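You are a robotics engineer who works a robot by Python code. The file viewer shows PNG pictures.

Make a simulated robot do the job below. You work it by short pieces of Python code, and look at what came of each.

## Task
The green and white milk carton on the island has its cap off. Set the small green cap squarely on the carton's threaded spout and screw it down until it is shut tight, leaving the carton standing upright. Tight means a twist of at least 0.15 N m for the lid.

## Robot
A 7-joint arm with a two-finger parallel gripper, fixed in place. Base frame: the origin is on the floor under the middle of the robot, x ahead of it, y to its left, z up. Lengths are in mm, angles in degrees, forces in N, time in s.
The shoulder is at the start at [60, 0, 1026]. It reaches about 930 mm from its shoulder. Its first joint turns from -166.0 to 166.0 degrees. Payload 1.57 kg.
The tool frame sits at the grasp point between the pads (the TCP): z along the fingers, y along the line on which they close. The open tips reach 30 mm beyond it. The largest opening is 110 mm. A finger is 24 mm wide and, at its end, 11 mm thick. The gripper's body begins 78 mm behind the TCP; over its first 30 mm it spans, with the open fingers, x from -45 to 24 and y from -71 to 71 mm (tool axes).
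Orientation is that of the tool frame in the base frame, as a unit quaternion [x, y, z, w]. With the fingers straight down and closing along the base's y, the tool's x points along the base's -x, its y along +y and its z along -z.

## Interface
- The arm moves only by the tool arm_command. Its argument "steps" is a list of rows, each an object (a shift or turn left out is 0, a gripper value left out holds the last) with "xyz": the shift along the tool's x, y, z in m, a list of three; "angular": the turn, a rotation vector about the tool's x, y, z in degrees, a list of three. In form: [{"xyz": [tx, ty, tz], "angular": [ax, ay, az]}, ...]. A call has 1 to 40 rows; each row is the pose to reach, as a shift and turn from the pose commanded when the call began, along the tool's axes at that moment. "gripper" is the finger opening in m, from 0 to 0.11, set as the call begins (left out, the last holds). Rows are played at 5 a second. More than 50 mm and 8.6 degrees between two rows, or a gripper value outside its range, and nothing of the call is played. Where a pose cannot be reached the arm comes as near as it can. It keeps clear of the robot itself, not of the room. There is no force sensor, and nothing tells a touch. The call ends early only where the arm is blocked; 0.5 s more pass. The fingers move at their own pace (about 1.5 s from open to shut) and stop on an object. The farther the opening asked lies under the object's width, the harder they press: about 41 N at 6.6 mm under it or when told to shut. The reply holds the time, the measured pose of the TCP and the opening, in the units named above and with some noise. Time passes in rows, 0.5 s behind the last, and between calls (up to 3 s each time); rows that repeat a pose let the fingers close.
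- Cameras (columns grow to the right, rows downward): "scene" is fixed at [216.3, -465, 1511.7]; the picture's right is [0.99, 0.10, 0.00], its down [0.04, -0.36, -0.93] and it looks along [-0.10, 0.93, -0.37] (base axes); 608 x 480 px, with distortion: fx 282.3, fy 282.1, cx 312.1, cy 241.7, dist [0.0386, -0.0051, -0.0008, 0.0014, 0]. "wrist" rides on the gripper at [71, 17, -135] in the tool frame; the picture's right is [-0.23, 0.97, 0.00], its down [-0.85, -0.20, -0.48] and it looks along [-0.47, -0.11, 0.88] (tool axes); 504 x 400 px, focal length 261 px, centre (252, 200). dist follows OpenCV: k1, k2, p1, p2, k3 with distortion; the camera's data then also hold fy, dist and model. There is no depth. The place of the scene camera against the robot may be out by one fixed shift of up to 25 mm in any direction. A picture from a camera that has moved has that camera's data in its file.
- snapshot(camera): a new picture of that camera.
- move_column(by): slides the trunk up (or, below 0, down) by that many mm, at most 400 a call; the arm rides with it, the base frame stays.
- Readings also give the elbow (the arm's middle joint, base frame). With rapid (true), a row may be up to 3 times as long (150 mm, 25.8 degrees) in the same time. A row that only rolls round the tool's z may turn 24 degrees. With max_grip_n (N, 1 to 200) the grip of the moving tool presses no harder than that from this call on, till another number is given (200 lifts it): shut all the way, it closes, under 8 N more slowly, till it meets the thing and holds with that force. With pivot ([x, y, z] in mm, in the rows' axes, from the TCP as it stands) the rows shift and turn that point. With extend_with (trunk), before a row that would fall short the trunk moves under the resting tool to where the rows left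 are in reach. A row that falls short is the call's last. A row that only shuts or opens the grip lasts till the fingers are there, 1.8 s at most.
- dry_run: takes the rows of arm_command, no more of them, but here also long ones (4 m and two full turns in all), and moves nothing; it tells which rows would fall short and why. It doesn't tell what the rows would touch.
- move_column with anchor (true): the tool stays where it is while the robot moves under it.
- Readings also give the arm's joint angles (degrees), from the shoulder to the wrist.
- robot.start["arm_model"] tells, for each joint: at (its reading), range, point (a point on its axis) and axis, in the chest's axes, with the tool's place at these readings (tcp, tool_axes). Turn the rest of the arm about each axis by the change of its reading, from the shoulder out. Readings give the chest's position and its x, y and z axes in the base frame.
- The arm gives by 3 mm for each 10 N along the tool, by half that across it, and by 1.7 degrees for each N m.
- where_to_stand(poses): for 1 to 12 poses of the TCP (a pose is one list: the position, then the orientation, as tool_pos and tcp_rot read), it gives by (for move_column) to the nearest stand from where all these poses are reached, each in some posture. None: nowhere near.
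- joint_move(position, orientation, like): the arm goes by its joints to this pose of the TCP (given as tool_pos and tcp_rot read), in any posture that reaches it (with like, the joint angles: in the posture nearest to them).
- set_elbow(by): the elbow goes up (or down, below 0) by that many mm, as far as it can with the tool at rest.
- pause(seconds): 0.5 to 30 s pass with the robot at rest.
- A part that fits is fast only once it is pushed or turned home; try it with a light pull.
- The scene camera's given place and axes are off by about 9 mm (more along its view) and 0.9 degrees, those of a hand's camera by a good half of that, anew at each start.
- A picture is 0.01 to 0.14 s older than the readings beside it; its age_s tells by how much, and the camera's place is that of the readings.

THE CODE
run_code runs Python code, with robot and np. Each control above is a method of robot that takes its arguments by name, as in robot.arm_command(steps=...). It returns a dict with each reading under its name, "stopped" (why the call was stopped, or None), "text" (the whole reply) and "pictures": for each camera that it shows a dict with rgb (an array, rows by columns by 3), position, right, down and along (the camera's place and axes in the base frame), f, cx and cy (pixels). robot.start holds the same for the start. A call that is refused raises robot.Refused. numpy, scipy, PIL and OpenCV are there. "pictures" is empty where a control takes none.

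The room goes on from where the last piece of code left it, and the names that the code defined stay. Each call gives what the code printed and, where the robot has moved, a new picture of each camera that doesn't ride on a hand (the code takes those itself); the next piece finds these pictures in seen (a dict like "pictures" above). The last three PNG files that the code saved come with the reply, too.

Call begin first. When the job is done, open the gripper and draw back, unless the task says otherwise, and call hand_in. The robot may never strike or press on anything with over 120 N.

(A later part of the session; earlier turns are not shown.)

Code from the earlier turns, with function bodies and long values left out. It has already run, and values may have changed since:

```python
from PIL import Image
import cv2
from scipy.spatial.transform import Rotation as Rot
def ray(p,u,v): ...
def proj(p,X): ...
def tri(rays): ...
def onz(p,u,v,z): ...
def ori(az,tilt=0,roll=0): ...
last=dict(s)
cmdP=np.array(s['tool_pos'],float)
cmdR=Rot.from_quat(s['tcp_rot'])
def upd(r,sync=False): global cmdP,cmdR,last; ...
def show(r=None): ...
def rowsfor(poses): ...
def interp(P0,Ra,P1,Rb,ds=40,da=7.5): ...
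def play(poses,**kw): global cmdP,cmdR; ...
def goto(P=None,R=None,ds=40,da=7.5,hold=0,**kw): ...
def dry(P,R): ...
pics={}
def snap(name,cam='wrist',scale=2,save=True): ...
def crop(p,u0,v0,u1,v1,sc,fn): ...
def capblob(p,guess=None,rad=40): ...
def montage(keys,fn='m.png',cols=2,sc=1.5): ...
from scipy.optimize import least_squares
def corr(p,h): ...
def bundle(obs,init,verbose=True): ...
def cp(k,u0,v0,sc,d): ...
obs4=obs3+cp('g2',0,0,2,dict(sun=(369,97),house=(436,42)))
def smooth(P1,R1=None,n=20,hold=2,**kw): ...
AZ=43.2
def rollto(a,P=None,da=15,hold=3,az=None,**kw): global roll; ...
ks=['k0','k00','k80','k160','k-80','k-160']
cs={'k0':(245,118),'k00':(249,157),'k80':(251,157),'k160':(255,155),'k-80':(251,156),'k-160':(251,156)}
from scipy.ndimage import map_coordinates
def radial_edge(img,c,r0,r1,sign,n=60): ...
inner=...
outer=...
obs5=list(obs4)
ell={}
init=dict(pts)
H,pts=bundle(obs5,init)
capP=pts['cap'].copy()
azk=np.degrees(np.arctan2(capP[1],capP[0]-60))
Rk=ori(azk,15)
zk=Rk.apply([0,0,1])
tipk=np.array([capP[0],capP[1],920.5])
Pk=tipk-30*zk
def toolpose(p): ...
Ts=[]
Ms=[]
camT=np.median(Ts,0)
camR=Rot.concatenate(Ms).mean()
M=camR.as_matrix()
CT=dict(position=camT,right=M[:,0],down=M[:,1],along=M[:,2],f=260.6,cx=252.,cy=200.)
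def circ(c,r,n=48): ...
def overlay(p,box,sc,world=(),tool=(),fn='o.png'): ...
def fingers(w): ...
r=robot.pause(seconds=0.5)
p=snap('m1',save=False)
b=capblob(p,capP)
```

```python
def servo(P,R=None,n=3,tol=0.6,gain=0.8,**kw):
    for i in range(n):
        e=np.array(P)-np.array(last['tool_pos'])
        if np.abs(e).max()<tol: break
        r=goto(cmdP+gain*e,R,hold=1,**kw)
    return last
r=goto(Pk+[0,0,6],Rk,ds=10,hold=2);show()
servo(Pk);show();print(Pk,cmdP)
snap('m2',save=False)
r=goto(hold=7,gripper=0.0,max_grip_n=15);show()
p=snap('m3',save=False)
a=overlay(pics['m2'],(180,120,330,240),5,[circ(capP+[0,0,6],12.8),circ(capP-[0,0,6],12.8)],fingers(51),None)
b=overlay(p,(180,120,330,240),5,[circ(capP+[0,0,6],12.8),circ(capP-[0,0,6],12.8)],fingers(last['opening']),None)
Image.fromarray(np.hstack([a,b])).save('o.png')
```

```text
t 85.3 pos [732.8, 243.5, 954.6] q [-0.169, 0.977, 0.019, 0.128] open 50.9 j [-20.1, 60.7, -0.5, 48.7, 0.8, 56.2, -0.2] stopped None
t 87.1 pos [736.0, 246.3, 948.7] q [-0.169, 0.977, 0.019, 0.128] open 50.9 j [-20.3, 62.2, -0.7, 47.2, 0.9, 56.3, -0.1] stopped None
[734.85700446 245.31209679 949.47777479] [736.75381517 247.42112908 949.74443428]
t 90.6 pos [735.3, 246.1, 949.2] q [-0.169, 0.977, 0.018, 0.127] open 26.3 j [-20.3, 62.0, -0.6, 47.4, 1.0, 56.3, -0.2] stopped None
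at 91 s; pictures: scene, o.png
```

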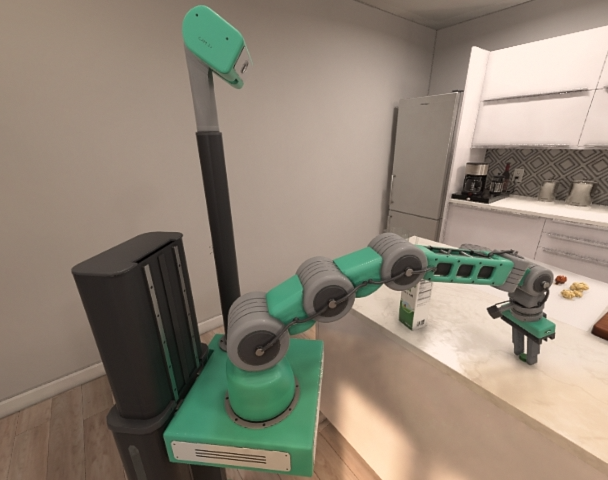

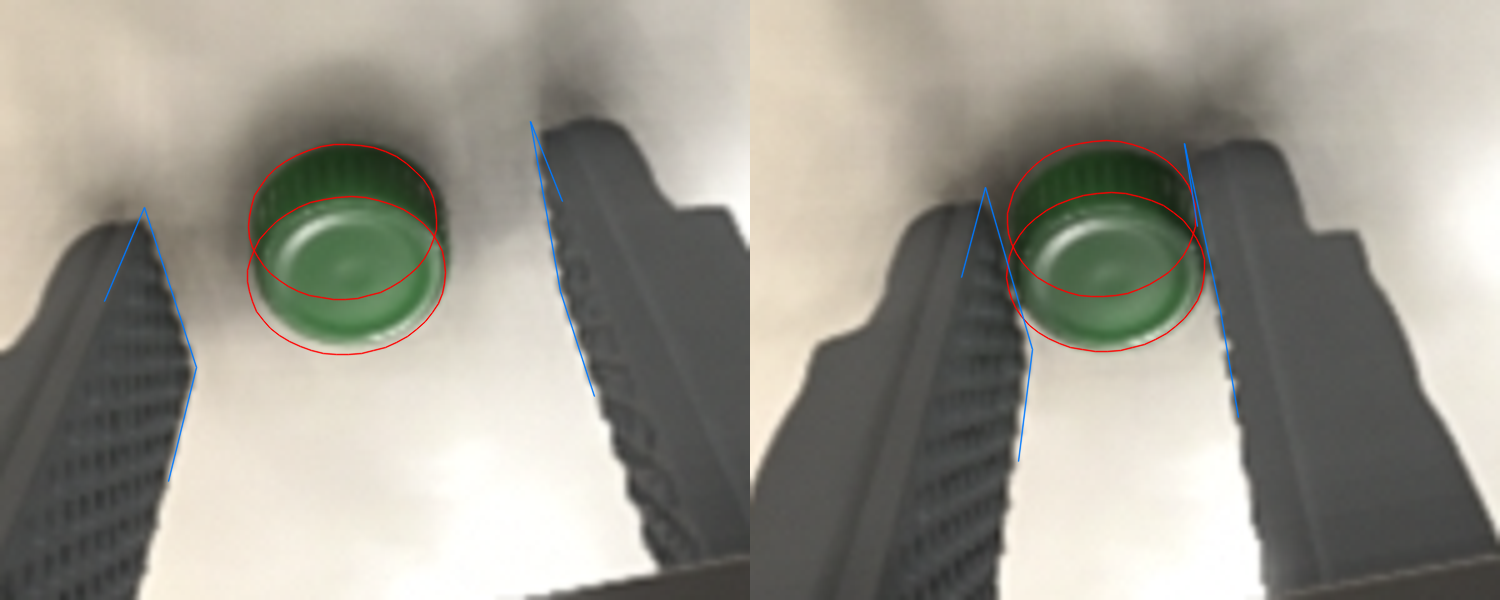

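```python
uk=np.array([np.cos(np.radians(azk)),np.sin(np.radians(azk)),0])
Pheld=np.array(last['tool_pos'])
r=goto(cmdP+[0,0,18],ds=8,hold=1);show()
snap('m4',save=False)
r=smooth(cmdP-110*uk,n=8);show()
Pput=Pheld-110*uk
r=goto(cmdP-[0,0,13],ds=6,hold=1);show()
servo(Pput+[0,0,0.3]);show();print(Pput)
snap('m5',save=False)
r=goto(hold=6,gripper=0.05);show()
r=goto(cmdP+[0,0,30],ds=10,hold=1);show()
snap('m6',save=False)
ims=[overlay(pics[k],(180,110,330,240),4,fn=None) for k in ('m4','m5','m6')]
Image.fromarray(np.hstack(ims)).save('o.png')
```

```text
t 91.6 pos [735.8, 244.4, 967.5] q [-0.169, 0.977, 0.018, 0.127] open 26.3 j [-20.3, 61.1, -1.3, 47.1, 1.0, 58.2, -0.2] stopped None
t 93.7 pos [631.9, 206.5, 967.1] q [-0.168, 0.977, 0.018, 0.128] open 26.3 j [-20.3, 32.8, 9.9, 81.4, 0.7, 40.9, 0.1] stopped None
t 94.9 pos [630.1, 209.3, 953.6] q [-0.168, 0.977, 0.018, 0.128] open 26.3 j [-20.4, 33.6, 10.6, 81.4, 0.7, 39.4, 0.3] stopped None
t 96.3 pos [632.2, 207.7, 948.6] q [-0.168, 0.977, 0.018, 0.128] open 26.3 j [-20.3, 34.4, 10.7, 80.9, 0.7, 39.1, 0.2] stopped None
[631.918274   208.52050122 949.2       ]
t 98.5 pos [633.3, 207.5, 948.3] q [-0.168, 0.977, 0.018, 0.128] open 50.7 j [-20.2, 34.4, 10.7, 80.9, 0.6, 39.0, 0.1] stopped None
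t 99.6 pos [632.4, 206.8, 979.2] q [-0.168, 0.977, 0.018, 0.128] open 50.7 j [-20.2, 31.9, 9.6, 81.3, 0.7, 42.2, 0.1] stopped None
at 100 s; pictures: scene, o.png
```

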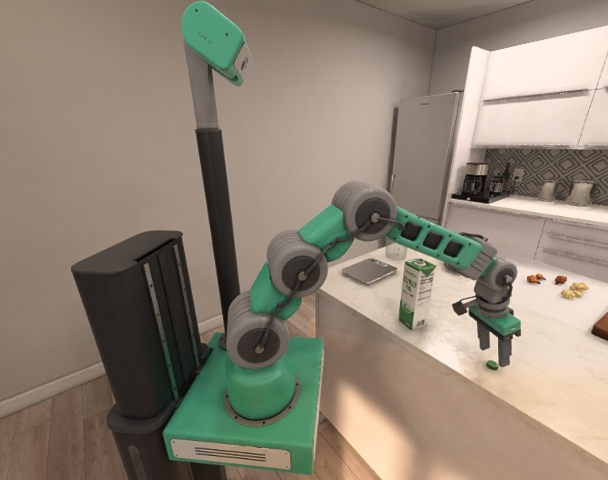

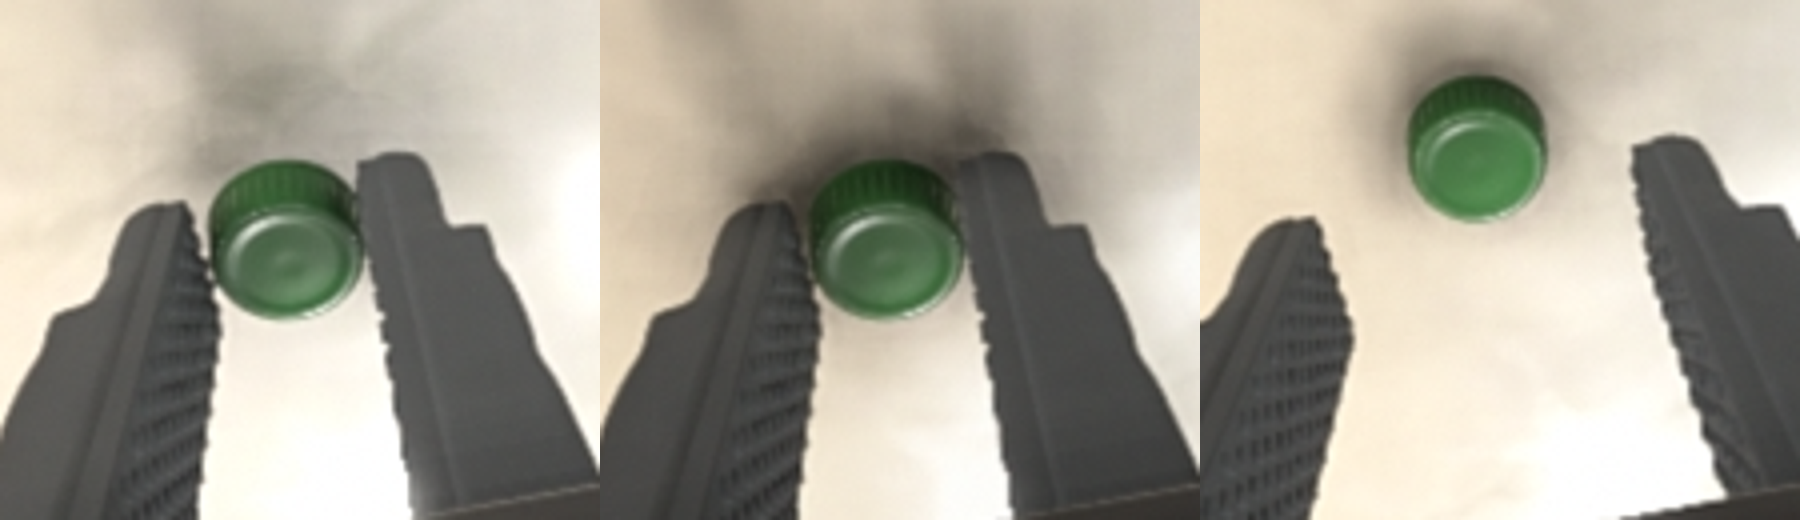

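```python
G2=capP-110*uk
r=goto([G2[0],G2[1],972],ori(azk,0),ds=10,da=5,hold=2);show();roll=0
rs=[]
for a in (0,-80,-160,0):
    r=rollto(a);show();k='n%d_%d'%(a,len(rs));p=snap(k,save=False);b=capblob(p,G2,20);rs.append(ray(corr(p,H),b[0],b[1]));print(b,onz(corr(p,H),b[0],b[1],920.8))
cap2,e=tri(rs);print(cap2,e)
```

```text
t 101.1 pos [637.1, 208.3, 972.0] q [-0.17, 0.985, -0.002, 0.001] open 50.7 j [-20.1, 47.4, 3.8, 63.0, 0.7, 65.8, -0.1] stopped None
t 101.9 pos [637.1, 208.4, 971.9] q [-0.17, 0.985, -0.002, 0.001] open 50.7 j [-20.1, 47.3, 3.8, 63.0, 0.7, 65.8, -0.1] stopped None
(np.float64(251.98208640674395), np.float64(163.42781875658588), 949) [640.53625061 210.22424716 920.8       ]
t 103.8 pos [636.6, 208.6, 971.6] q [0.764, -0.645, 0.0, 0.0] open 50.7 j [-20.0, 46.9, 4.8, 62.5, 0.2, 65.8, -79.7] stopped None
(np.float64(245.80708661417322), np.float64(159.85433070866142), 1016) [641.364255   209.96060781 920.8       ]
t 105.7 pos [635.9, 208.1, 972.8] q [1.0, -0.003, 0.0, 0.001] open 50.7 j [-20.0, 46.7, 5.6, 61.6, 0.1, 66.1, -159.8] stopped None
(np.float64(248.86057692307693), np.float64(154.72692307692307), 1040) [640.51090677 211.20655872 920.8       ]
t 109.1 pos [636.3, 209.7, 971.8] q [-0.169, 0.986, 0.0, -0.002] open 50.7 j [-20.1, 46.1, 7.2, 60.4, 0.3, 66.4, 0.2] stopped None
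(np.float64(250.1012396694215), np.float64(164.45971074380165), 968) [641.72808427 209.77973584 920.8       ]
[640.99677917 210.23861698 921.28986572] [np.float64(0.6025470707564461), np.float64(0.5503472805031341), np.float64(0.964448762493383), np.float64(0.7037869395623265)]
at 109 s; pictures: scene
```

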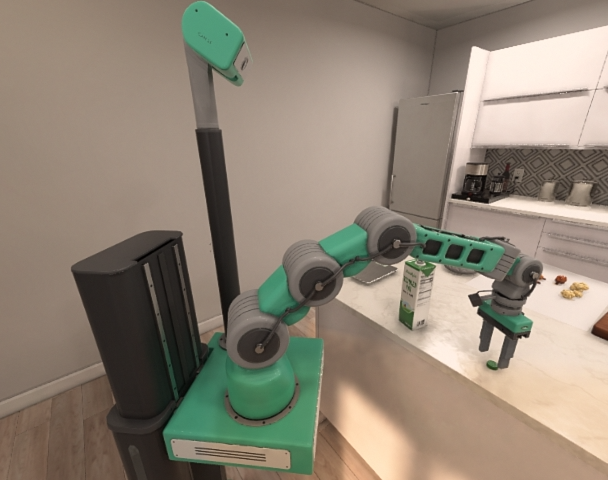

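```python
r=goto([643,211,951],ds=8,hold=2);show()
servo([641,210.2,950]);show();print(cmdP)
for i in range(8):
    r=goto(cmdP-[0,0,1],hold=1);print(cmdP.round(1),last['tool_pos'],last['tcp_rot'])
    if last['tool_pos'][2]-cmdP[2]>2.2: break
```

```text
t 110.2 pos [641.6, 208.5, 951.3] q [-0.169, 0.986, 0.0, -0.002] open 50.7 j [-19.9, 48.5, 7.6, 59.1, 0.3, 64.9, 0.0] stopped None
t 111.8 pos [641.1, 210.4, 949.3] q [-0.169, 0.986, 0.0, -0.002] open 50.7 j [-20.0, 48.7, 7.6, 59.0, 0.3, 64.9, 0.1] stopped None
[643.16 212.12 949.4 ]
[643.2 212.1 948.4] [640.9, 211.4, 948.3] [-0.169, 0.986, 0.0, -0.001]
[643.2 212.1 947.4] [639.1, 210.7, 947.3] [-0.169, 0.986, 0.0, -0.001]
[643.2 212.1 946.4] [639.1, 211.2, 946.4] [-0.169, 0.986, 0.0, -0.002]
[643.2 212.1 945.4] [640.5, 210.0, 945.3] [-0.169, 0.986, 0.0, -0.002]
[643.2 212.1 944.4] [639.3, 211.5, 944.8] [-0.169, 0.986, 0.0, -0.002]
[643.2 212.1 943.4] [639.3, 211.5, 944.8] [-0.169, 0.986, 0.0, -0.001]
[643.2 212.1 942.4] [639.3, 211.5, 944.7] [-0.171, 0.985, 0.0, 0.0]
at 115 s; pictures: scene
```

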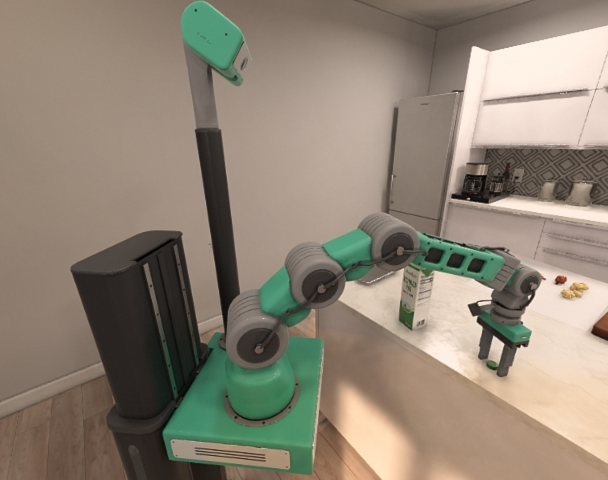

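```python
def cap_in_tool(p,zc):
    b=capblob(dict(CT,rgb=p['rgb']),np.array([0,0,zc]),25)
    return onz(CT,b[0],b[1],zc),b
r=goto([643.2,212.1,947.8],hold=2);show()
for i in range(5):
    p=snap('n1',save=False);zc=last['tool_pos'][2]-920.7
    c,b=cap_in_tool(p,zc);print(c.round(2),b,last['tool_pos'])
    if abs(c[0])<0.35 and abs(c[1])<0.8 and abs(last['tool_pos'][2]-947.8)<0.5: break
    d=cmdR.apply([c[0],c[1],0])+[0,0,947.8-last['tool_pos'][2]]
    r=goto(cmdP+0.7*d,hold=2)
_=overlay(p,(190,130,320,230),9,[],fingers(last['opening'])+[circ([0,0,zc-5.8],12.9),circ([0,0,zc+5.8],12.9)])
```

```text
t 115.9 pos [640.4, 211.3, 947.2] q [-0.171, 0.985, -0.001, 0.0] open 50.7 j [-20.0, 48.6, 7.9, 59.2, 0.3, 64.4, 0.1] stopped None
[-0.22 -0.31 26.5 ] (np.float64(250.11560226354084), np.float64(171.92400970088926), 1237) [640.4, 211.3, 947.2]
[ 0.04 -0.3  26.9 ] (np.float64(250.05065359477123), np.float64(171.33006535947712), 1224) [640.6, 210.8, 947.6]
at 117 s; pictures: scene, o.png
```

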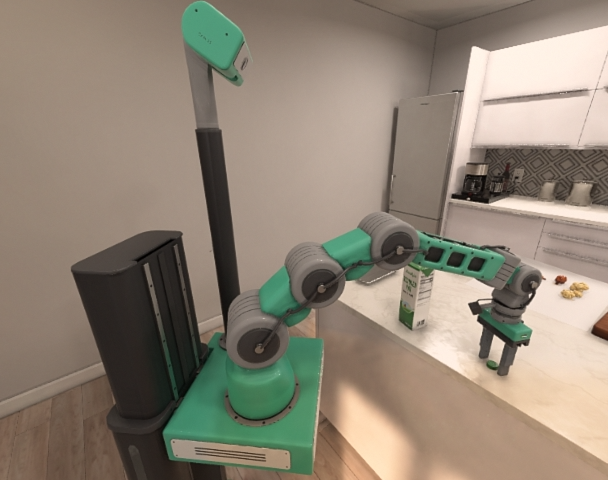

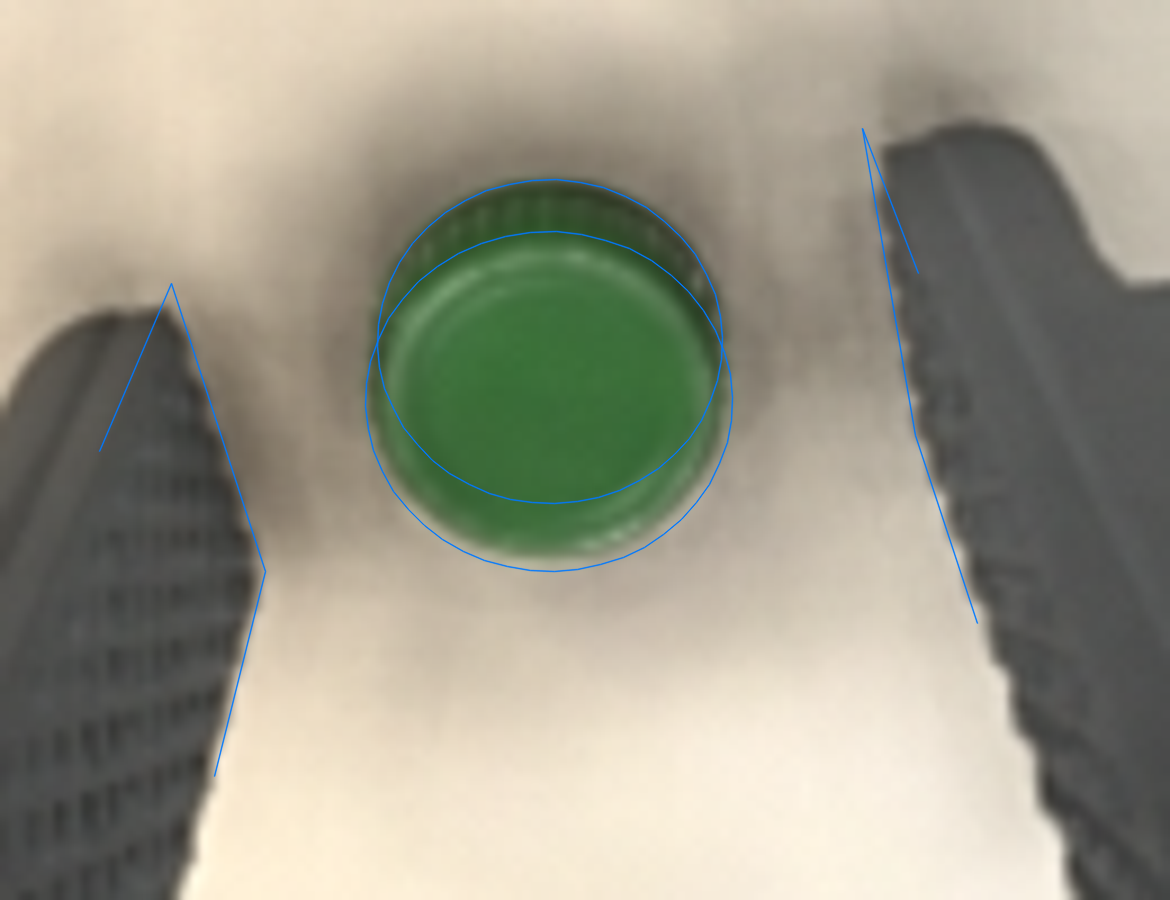

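```python
r=goto(hold=7,gripper=0.0,max_grip_n=40);show()
zgrip=last['tool_pos'][2]
p=snap('n2',save=False);print(cap_in_tool(p,zgrip-920.7))
r=goto(cmdP+[0,0,30],ds=10,hold=1);show()
p=snap('n3',save=False);print(cap_in_tool(p,zgrip-920.7))
r=goto([600,215,1215],ori(22,0),ds=35,hold=0);show()
r=goto([469.5,384.7,1215],ori(AZ,0),ds=30,hold=1);show();roll=0
p=snap('n4',save=False)
ims=[overlay(pics[k],(190,110,320,230),4,[circ(pts['sp2'],10.7)] if k=='n4' else [],[circ([0,0,zgrip-914.8],12.9),circ([0,0,zgrip-926.3],12.9)],fn=None) for k in ('n2','n3','n4')]
Image.fromarray(np.hstack(ims)).save('o.png')
```

```text
t 119.2 pos [640.6, 211.8, 948.5] q [-0.171, 0.985, -0.001, 0.0] open 26.1 j [-20.0, 48.6, 7.8, 59.1, 0.3, 64.6, 0.1] stopped None
(array([-0.13397153, -0.13778457, 27.8       ]), (np.float64(250.35677966101696), np.float64(171.00593220338982), 1180))
t 120.2 pos [641.1, 208.9, 978.1] q [-0.171, 0.985, -0.001, 0.0] open 26.1 j [-20.0, 46.7, 6.8, 59.0, 0.4, 67.7, 0.0] stopped None
(array([-1.19353386e-01, -2.12604815e-02,  2.78000000e+01]), (np.float64(250.52447552447552), np.float64(170.9484265734266), 1144))
t 122.3 pos [597.7, 216.3, 1213.0] q [-0.188, 0.982, 0.001, 0.0] open 26.1 j [-21.8, 37.0, -2.9, 51.7, -0.2, 94.2, 0.4] stopped None
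t 124.5 pos [468.5, 387.3, 1214.0] q [-0.363, 0.932, -0.001, 0.0] open 26.1 j [-42.8, 31.2, -0.3, 57.0, -5.6, 92.0, 5.8] stopped None
at 125 s; pictures: scene, o.png
```

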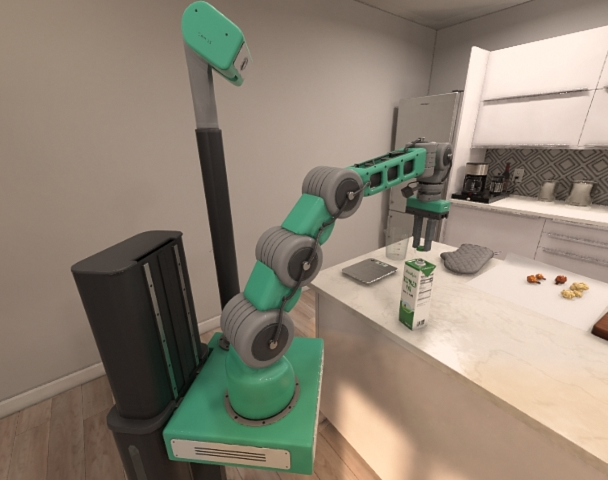

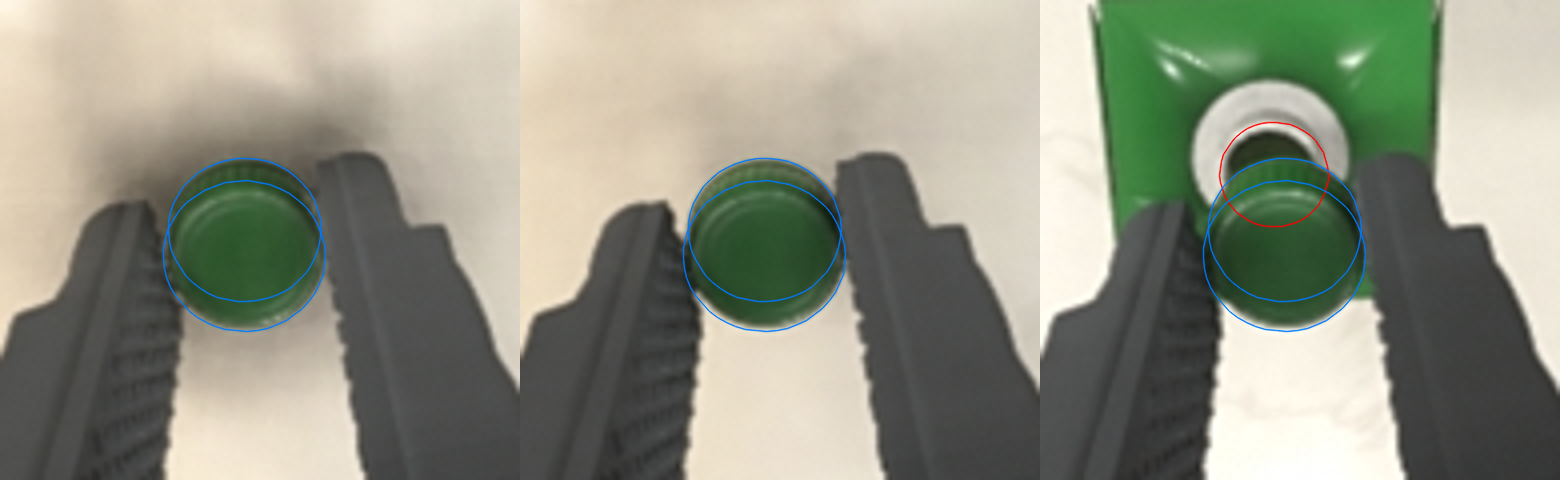

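```python
ZF=1137.5
def flange(p,guess=(469.6,384.7),dbg=False):
    q=corr(p,H);img=p['rgb'].astype(float).min(2)
    g=np.array([*guess,ZF]);toc=q['position'][:2]-g[:2];a0=np.arctan2(toc[1],toc[0])
    for it in range(2):
        P=[]
        for a in a0+np.radians(np.arange(-75,76,5)):
            rr=np.arange(13,19.5,0.05);X=g+np.stack([rr*np.cos(a),rr*np.sin(a),0*rr],1)
            uv=proj(q,X);v=map_coordinates(img,[uv[:,1],uv[:,0]],order=3);gr=-np.gradient(v);i=np.argmax(gr)
            o=proj(q,X[i]+1.5*np.array([np.cos(a),np.sin(a),0]))[0];c=p['rgb'][int(round(o[1])),int(round(o[0]))].astype(float)
            if gr[i]>1.5 and c[1]>c[0]+10: P.append(X[i,:2])
        P=np.array(P)
        so=least_squares(lambda c:np.linalg.norm(P-c,axis=1)-16.08,g[:2],loss='soft_l1',f_scale=0.2);g[:2]=so.x
    # tool-frame offset from the camera pose of this very picture
    Mq=np.stack([q['right'],q['down'],q['along']],1)
    t=camT+camR.apply(Mq.T@(g-q['position']))
    return g,t,len(P),np.std(so.fun)
for k in ('k00','k80','k160','k-80','k-160','n4'): print(k,flange(pics[k]))
r=rollto(-160,P=[469.5,384.7,1200],da=12);show()
r=goto([469.5,384.7,1189],ds=4,hold=2);show()
p=snap('s1',save=False);print(flange(p))
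_=overlay(p,(190,110,320,230),8,[circ(flange(p)[0],16.08)],[circ([0,0,33.3],12.9)])
```

```text
k00 (array([ 469.2780279 ,  385.69250777, 1137.5       ]), array([-0.27760348, -1.88498152, 64.13975812]), 31, np.float64(0.06214984193118116))
k80 (array([ 470.31382665,  383.56728943, 1137.5       ]), array([-2.54187798,  0.27334058, 62.50775472]), 31, np.float64(0.06398714301846509))
k160 (array([ 469.54163077,  383.99340222, 1137.5       ]), array([-0.92991569,  2.40508381, 62.40382197]), 31, np.float64(0.0678993940661714))
k-80 (array([ 469.36559861,  385.10281858, 1137.5       ]), array([ 1.11510208, -0.9316849 , 61.38355715]), 31, np.float64(0.08591091037776294))
k-160 (array([ 469.24123767,  385.07587858, 1137.5       ]), array([ 0.73034102,  0.75883744, 62.91378445]), 31, np.float64(0.08381444005956332))
n4 (array([ 470.22346994,  384.10188595, 1137.5       ]), array([-0.41834065, -3.32618442, 77.91160336]), 31, np.float64(0.07610602991298819))
t 128.5 pos [469.2, 384.5, 1200.5] q [0.98, 0.198, -0.001, 0.003] open 26.1 j [-39.3, 38.5, -11.5, 62.7, -31.1, 90.6, -132.4] stopped None
t 129.6 pos [468.8, 385.4, 1188.9] q [0.98, 0.197, -0.002, 0.002] open 26.1 j [-37.9, 39.3, -9.0, 59.9, -42.3, 90.2, -122.5] stopped None
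(array([ 467.47715901,  384.06758724, 1137.5       ]), array([-0.65644819,  0.58921334, 51.87795225]), 28, np.float64(0.07417456746784921))
at 130 s; pictures: scene, o.png
```

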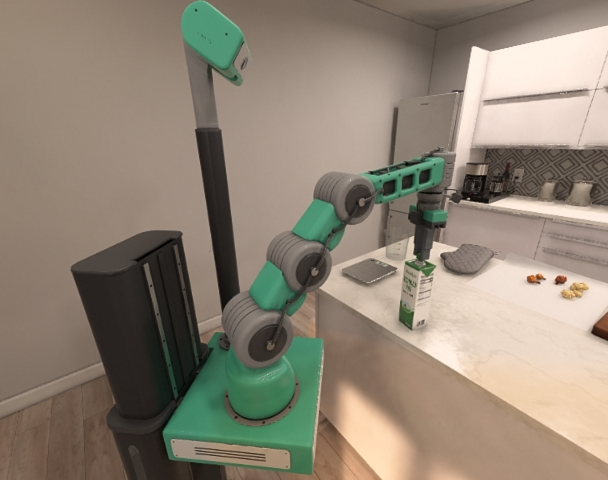

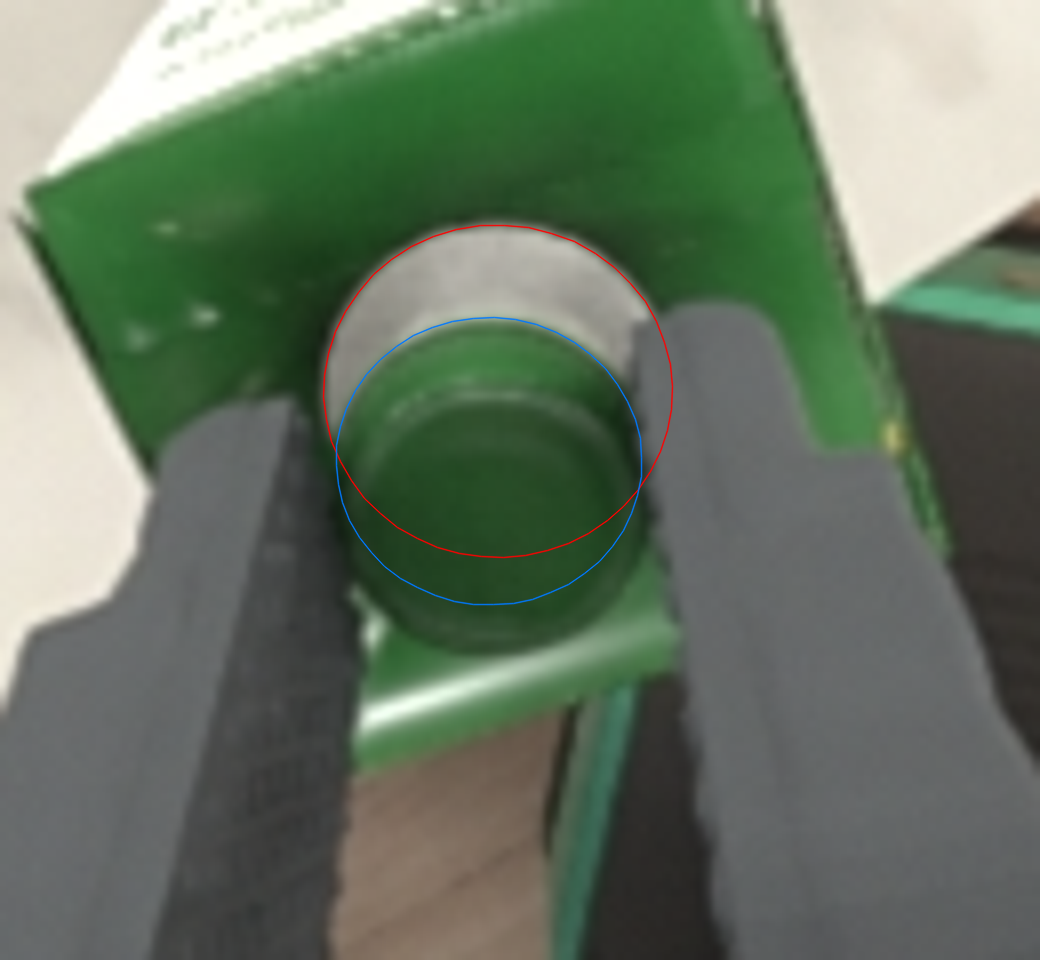

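```python
def meas(name='s'):
    p=snap(name,save=False);g,t,n,sd=flange(p);return t,n
capoff=np.array([-0.3,-0.1])
log=[]
for z in (1185,1184,1183.5,1182,1180.5,1179,1177.5,1176,1174.5,1173,1171.5,1170):
    t,n=meas();e=t[:2]-capoff
    d=cmdR.apply([*e,0])*0.6 if np.linalg.norm(e)>0.4 and n>12 else np.zeros(3)
    r=goto([cmdP[0]+d[0],cmdP[1]+d[1],z],hold=1)
    print('before',t.round(2),n,'cmd',cmdP.round(1),'got',last['tool_pos'],last['joint angles'][4])
    if last['tool_pos'][2]-cmdP[2]>1.6: break
t,n=meas('s2');print(t,n);show()
_=overlay(pics['s2'],(190,110,320,230),8,[circ(flange(pics['s2'])[0],16.08)],[circ([0,0,33.3],12.9)])
```

```text
before [-0.65  0.58 51.88] 28 cmd [ 469.5  384.2 1185. ] got [468.8, 384.2, 1183.1] -48.7
before [-0.2   0.12 46.06] 27 cmd [ 469.5  384.2 1184. ] got [470.5, 385.5, 1184.0] -48.3
before [-0.7   1.2  45.83] 27 cmd [ 469.6  383.4 1183.5] got [468.8, 384.6, 1181.2] -49.7
before [-0.84  0.29 46.39] 27 cmd [ 469.3  383.1 1182. ] got [469.7, 384.0, 1181.7] -50.9
before [-0.76  0.48 44.28] 26 cmd [ 469.2  382.7 1180.5] got [468.7, 382.4, 1179.7] -54.4
before [ 0.15  0.06 42.29] 26 cmd [ 469.5  382.7 1179. ] got [470.1, 383.4, 1178.2] -55.2
before [-0.41 -0.25 40.88] 25 cmd [ 469.5  382.7 1177.5] got [470.1, 383.4, 1178.0] -55.2
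before [-0.38 -0.23 40.6 ] 25 cmd [ 469.5  382.7 1176. ] got [470.1, 383.5, 1176.8] -57.3
before [-0.6   0.15 38.77] 24 cmd [ 469.5  382.7 1174.5] got [468.4, 383.4, 1176.0] -58.9
before [-0.55  0.16 38.53] 24 cmd [ 469.5  382.7 1173. ] got [468.5, 383.0, 1176.0] -59.7
[-0.81944411  0.12019897 39.46092553] 24
t 135.3 pos [468.5, 383.0, 1176.0] q [0.98, 0.197, 0.001, 0.0] open 26.1 j [-36.3, 40.3, -3.6, 53.2, -59.7, 90.0, -106.7] stopped None
at 135 s; pictures: scene, o.png
```

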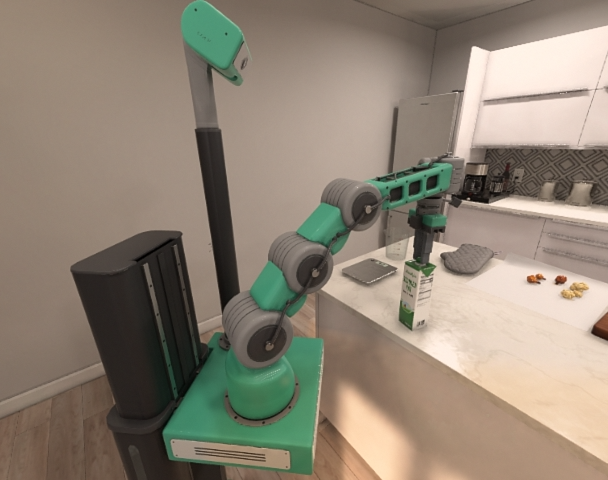

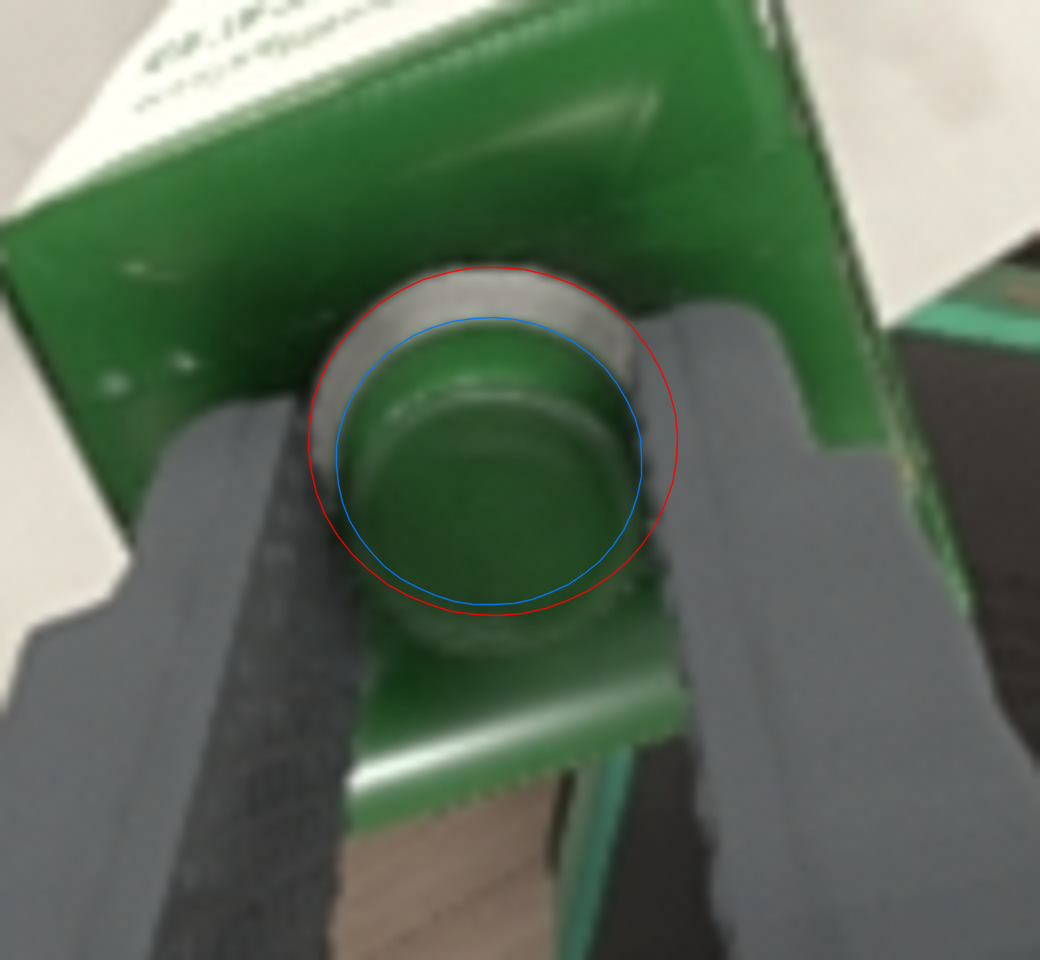

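```python
def rect(p,z=1135.5,c=(469.5,384.7),half=60,res=0.25):
    q=corr(p,H);g=np.arange(-half,half,res);X,Y=np.meshgrid(c[0]+g,c[1]-g)
    uv=proj(q,np.stack([X.ravel(),Y.ravel(),np.full(X.size,z)],1)).reshape(*X.shape,2).astype(np.float32)
    return cv2.remap(p['rgb'],uv[...,0],uv[...,1],cv2.INTER_CUBIC)
def yaw(p):
    im=rect(p).astype(float);g=cv2.GaussianBlur(im[...,1]-im[...,0],(0,0),2)
    gx=cv2.Sobel(g,cv2.CV_64F,1,0);gy=-cv2.Sobel(g,cv2.CV_64F,0,1)
    n=im.shape[0];yy,xx=np.mgrid[:n,:n];x=(xx-n/2)*.25;y=-(yy-n/2)*.25
    best=[]
    angs=np.arange(0,90,0.25)
    ring=(np.hypot(x,y)>28)&(np.hypot(x,y)<48)
    x=x[ring];y=y[ring];gx=gx[ring];gy=gy[ring]
    for a in angs:
        sc=0
        for k in range(4):
            u=np.array([np.cos(np.radians(a+90*k)),np.sin(np.radians(a+90*k))])
            d=x*u[0]+y*u[1];l=-x*u[1]+y*u[0];m=(d>28)&(d<39)&(abs(l)<30)
            hh=np.bincount(((d[m]-28)/0.5).astype(int),weights=np.maximum(0,-(gx[m]*u[0]+gy[m]*u[1]))**2,minlength=22)
            sc+=np.convolve(hh,[1,2,1],'same').max()
        best.append(sc)
    return angs[np.argmax(best)]
print([yaw(pics[k]) for k in ('k00','k80','k160','k-80','k-160','s1','s2')])
keys=[]
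def step(a,press=3.0,da=6,lat=True):
    z=last['tool_pos'][2]-press
    r=rollto(a,P=[cmdP[0],cmdP[1],z],da=da,hold=1)
    k='t%d'%len(keys);keys.append(k);p=snap(k,save=False);g,t,n,sd=flange(p)
    rr=(ori(AZ,0).inv()*Rot.from_quat(last['tcp_rot']))*Rot.from_euler('z',-a,degrees=True)
    print(k,'roll',a,'cmd',cmdP.round(1),'got',last['tool_pos'],'roterr',rr.as_rotvec(degrees=True).round(2),'fl',g[:2].round(1),t.round(1),n,'yaw',yaw(p),'j5,7',last['joint angles'][4],last['joint angles'][6],'open',last['opening'],r['stopped'])
for a in (-130,-100,-70): step(a)
Image.fromarray(np.hstack([rect(pics[k]) for k in ['s2']+keys[-3:]])).save('o.png')
```

```text
[np.float64(31.0), np.float64(30.75), np.float64(30.75), np.float64(30.75), np.float64(30.75), np.float64(30.75), np.float64(31.5)]
t0 roll -130 cmd [ 469.5  382.7 1173. ] got [468.4, 385.2, 1175.8] roterr [-0.08 -0.08  0.42] fl [470.  384.8] [-0.4  0.4 37.5] 25 yaw 30.5 j5,7 -57.4 -78.9 open 26.1 None
t1 roll -100 cmd [ 469.5  382.7 1172.8] got [468.3, 385.0, 1175.4] roterr [ 0.14 -0.47  0.5 ] fl [468.7 384.9] [-0.4  0.5 37.1] 25 yaw 30.5 j5,7 -54.7 -51.3 open 26.1 None
t2 roll -70 cmd [ 469.5  382.7 1172.4] got [469.9, 383.2, 1175.7] roterr [ 0.39 -0.33  0.52] fl [470.8 385.3] [-0.8  0.3 38.3] 25 yaw 29.75 j5,7 -46.8 -28.4 open 26.1 None
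at 139 s; pictures: scene, o.png
```

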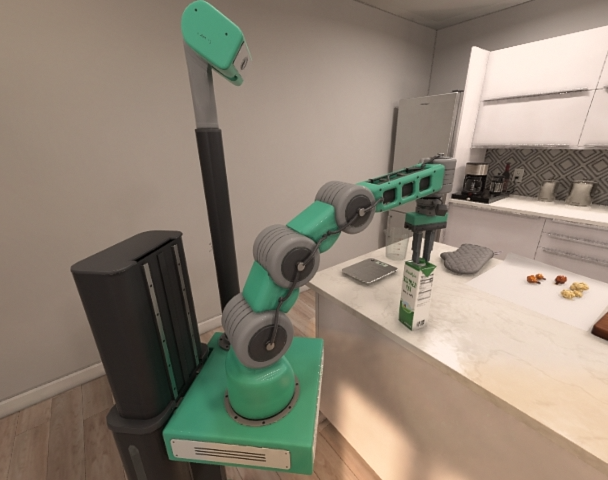

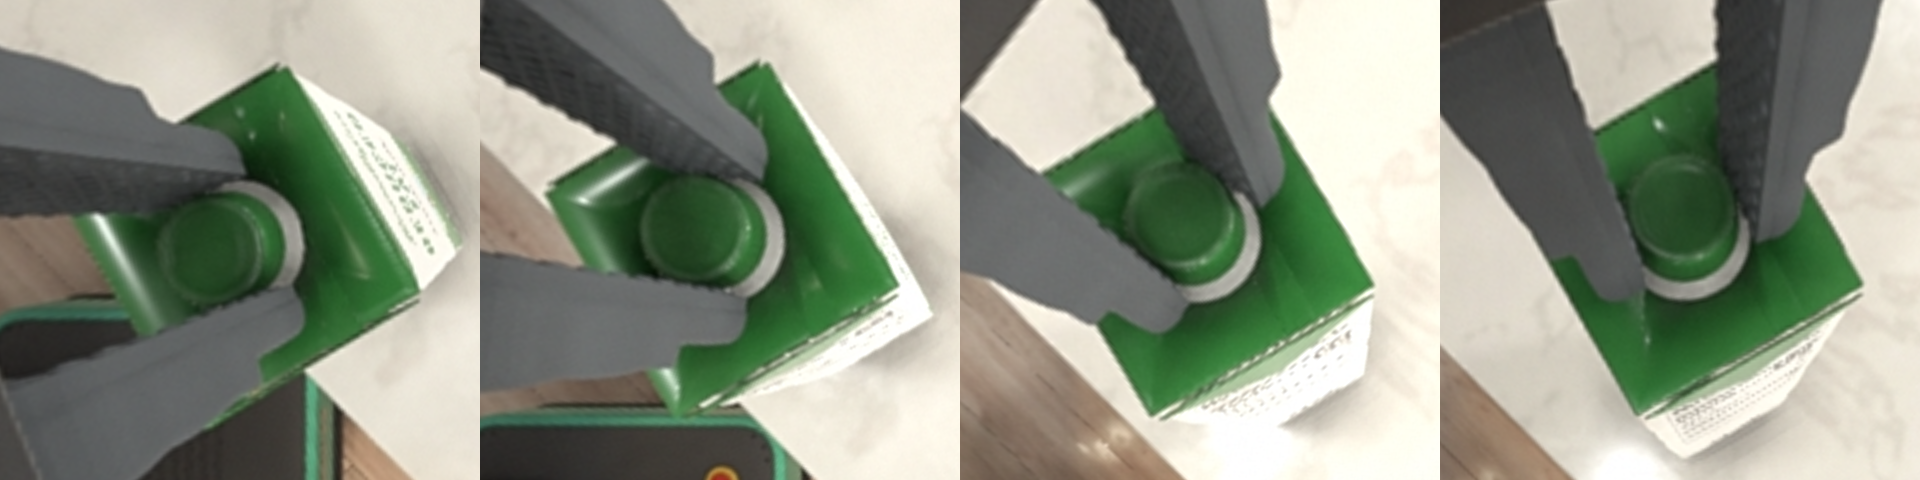

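```python
def step(a,press=3.0,da=6,xy=None):
    z=last['tool_pos'][2]-press
    xy=cmdP[:2] if xy is None else xy
    r=rollto(a,P=[xy[0],xy[1],z],da=da,hold=1)
    k='t%d'%len(keys);keys.append(k);p=snap(k,save=False);g,t,n,sd=flange(p);y=yaw(p)
    rr=(ori(AZ,0).inv()*Rot.from_quat(last['tcp_rot']))*Rot.from_euler('z',-a,degrees=True)
    print(k,'roll',a,'cmd',cmdP.round(1),'got',last['tool_pos'],'roterr',rr.as_rotvec(degrees=True).round(2),'fl',g[:2].round(1),t.round(1),n,'yaw',y,'j5,7',last['joint angles'][4],last['joint angles'][6],'open',last['opening'],r['stopped'])
    return y,r['stopped']
for a in (-40,-10,20,50,80,110,135,160):
    y,st=step(a,press=4,xy=(469.8,384))
    if st or abs(y-30.5)>3: break
Image.fromarray(np.hstack([rect(pics[k]) for k in keys[-4:]])).save('o.png')
```

```text
t3 roll -40 cmd [ 469.8  384.  1171.7] got [470.2, 385.2, 1175.4] roterr [ 0.58 -0.1   0.09] fl [470.4 385.8] [-0.6  0.3 37.6] 24 yaw 29.0 j5,7 -35.3 -8.8 open 26.1 None
t4 roll -10 cmd [ 469.8  384.  1171.4] got [471.0, 385.0, 1175.1] roterr [0.63 0.31 0.22] fl [471.1 385.5] [-0.7  0.4 37.3] 24 yaw 27.25 j5,7 -21.4 9.0 open 26.1 None
at 142 s; pictures: scene, o.png
```

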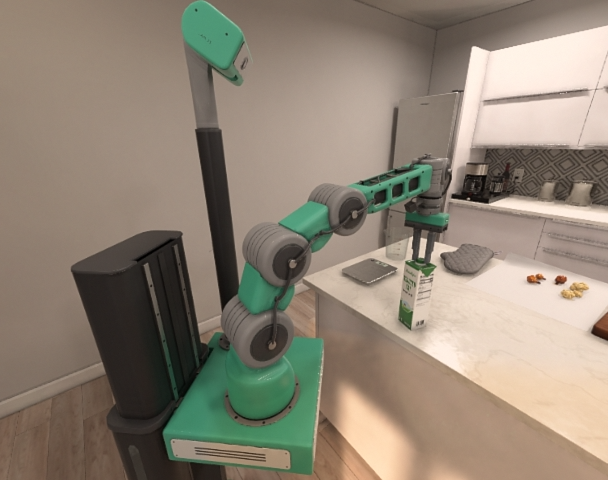

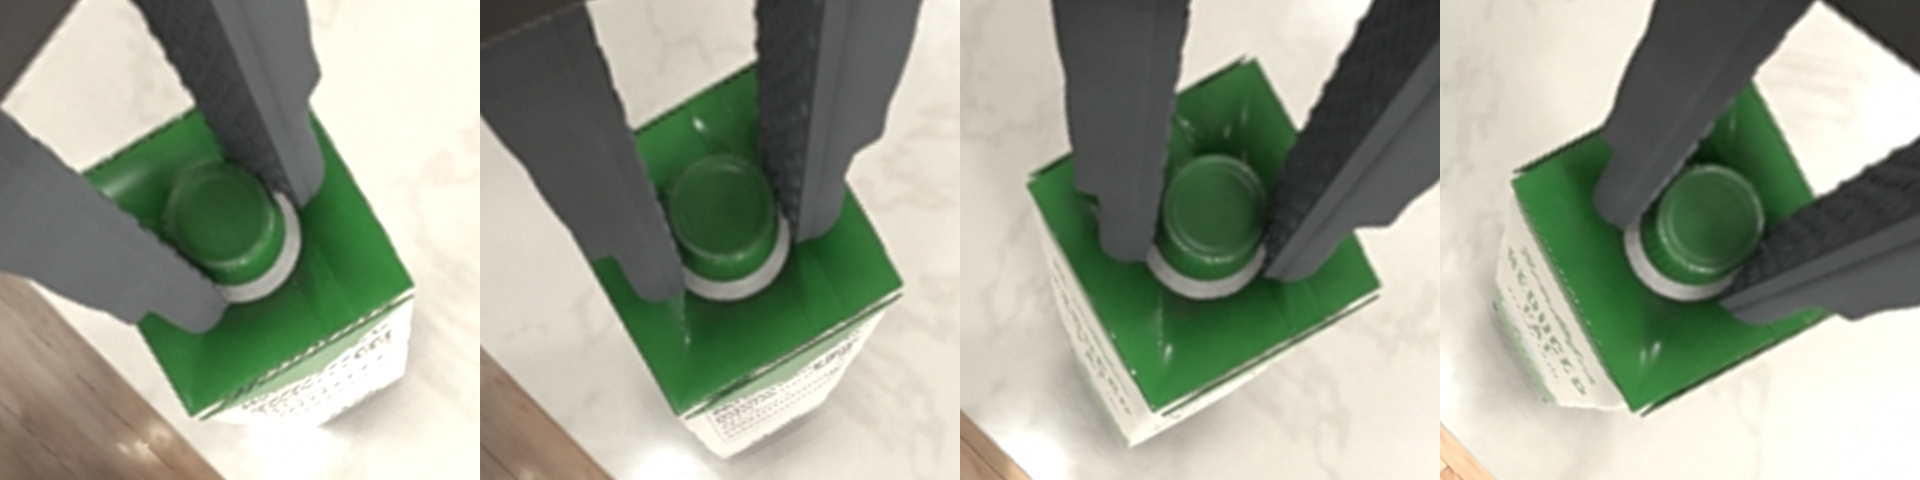

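```python
y0=27.25
for a in (15,40,65,90,115,140,160):
    y,st=step(a,press=5.5,da=5,xy=(469.5,384))
    if st or abs(y-y0)>5: break
    y0=y
Image.fromarray(np.hstack([rect(pics[k]) for k in keys[-4:]])).save('o.png')
```

```text
t5 roll 15 cmd [ 469.5  384.  1169.6] got [469.6, 385.8, 1173.5] roterr [0.44 0.38 0.54] fl [470.2 384.9] [-0.6  0.5 36.3] 24 yaw 23.0 j5,7 -9.4 23.9 open 26.1 None
t6 roll 40 cmd [ 469.5  384.  1168. ] got [467.1, 384.6, 1173.8] roterr [ 0.24 -0.1   0.68] fl [468.4 385.3] [-0.6  0.3 35.9] 23 yaw 23.25 j5,7 12.9 29.7 open 26.1 None
t7 roll 65 cmd [ 469.5  384.  1168.3] got [466.6, 383.0, 1174.9] roterr [ 0.28 -0.2   0.21] fl [467.5 383.1] [-0.9  0.2 36.5] 22 yaw 22.25 j5,7 22.7 45.8 open 26.1 None
t8 roll 90 cmd [ 469.5  384.  1169.4] got [467.8, 383.8, 1173.3] roterr [0.   0.   0.49] fl [467.9 382.8] [-1.1  0.3 37.2] 23 yaw 22.0 j5,7 33.5 61.4 open 26.1 None
t9 roll 115 cmd [ 469.5  384.  1167.8] got [465.8, 380.1, 1172.8] roterr [ 0.2  -0.16  0.22] fl [468.2 381.1] [-0.6  0.5 35.3] 22 yaw 11.0 j5,7 43.3 77.4 open 26.1 None
at 150 s; pictures: scene, o.png
```

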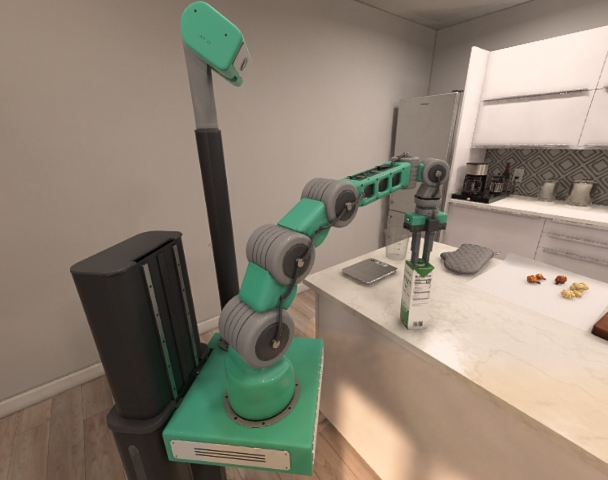

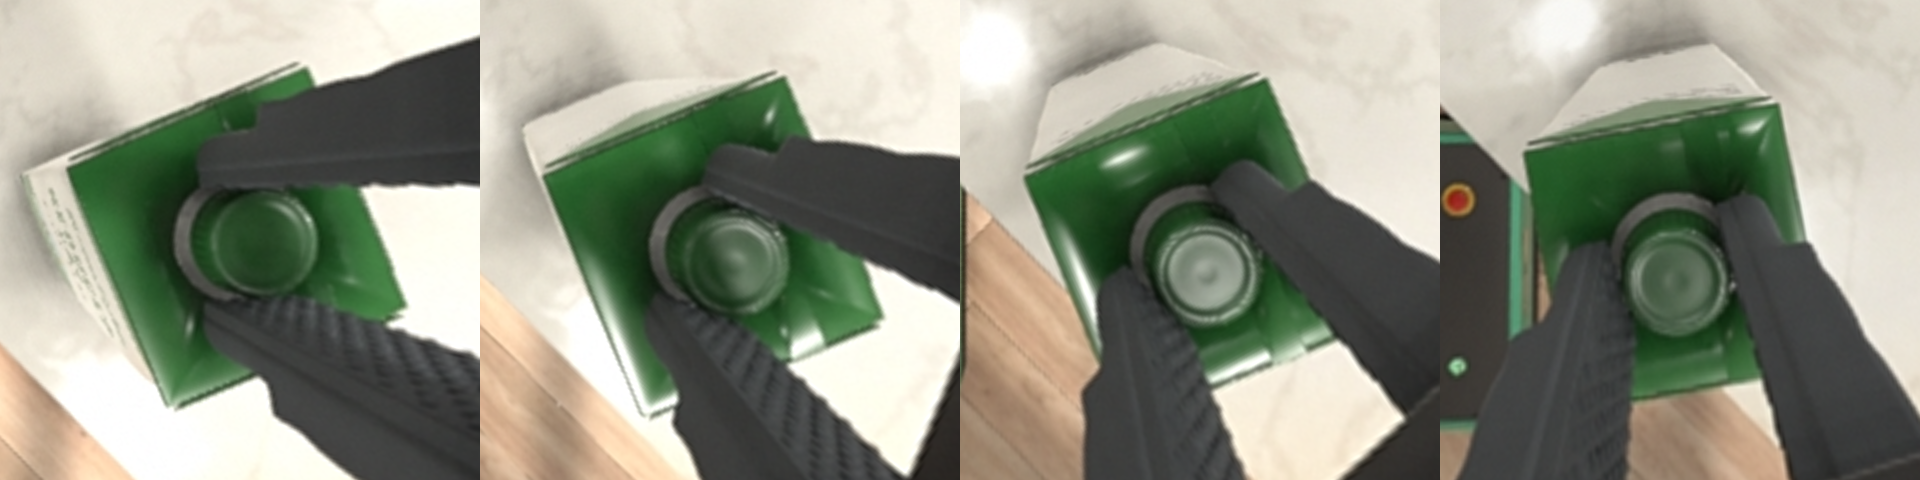

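```python
r=goto([cmdP[0],cmdP[1],1172.5],ds=2,hold=1);show()
p=snap('u0',save=False);print(flange(p),yaw(p))
r=goto(hold=6,gripper=0.05);show()
p=snap('u1',save=False);print(flange(p),yaw(p))
r=goto(cmdP+[0,0,22],ds=8,hold=1);show()
r=rollto(-20,da=12);show()
p=snap('u2',save=False);print(flange(p),yaw(p))
ims=[overlay(pics[k],(180,100,330,230),4,fn=None) for k in ('u0','u1','u2')]
Image.fromarray(np.hstack(ims)).save('o.png')
```

```text
t 150.9 pos [467.9, 382.5, 1173.5] q [0.59, 0.807, -0.004, 0.001] open 26.1 j [-48.6, 27.2, 17.1, 46.3, 41.6, 89.9, 79.3] stopped None
(array([ 467.82897534,  382.81271175, 1137.5       ]), array([-0.99617004,  0.43110847, 36.6883375 ]), 24, np.float64(0.30752022035650306)) 11.0
t 152.8 pos [468.2, 384.0, 1172.5] q [0.59, 0.807, -0.001, 0.004] open 50.2 j [-48.8, 26.7, 18.6, 45.2, 42.5, 89.4, 78.6] stopped None
(array([ 471.09094153,  383.13755031, 1137.5       ]), array([-3.81078117,  1.69283533, 34.17117388]), 31, np.float64(0.09750105927802723)) 11.25
t 153.9 pos [467.1, 384.7, 1193.3] q [0.59, 0.807, 0.001, 0.003] open 50.2 j [-47.6, 32.6, -0.5, 58.4, 31.1, 89.3, 88.7] stopped None
t 157.0 pos [469.3, 384.4, 1192.5] q [-0.52, 0.854, -0.002, 0.002] open 50.2 j [-39.1, 34.9, -4.0, 58.5, -32.5, 90.7, 8.9] stopped None
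(array([ 471.24019498,  382.78787966, 1137.5       ]), array([ 1.03298047, -1.80757065, 55.52701127]), 31, np.float64(0.06335658465723423)) 11.25
at 157 s; pictures: scene, o.png
```

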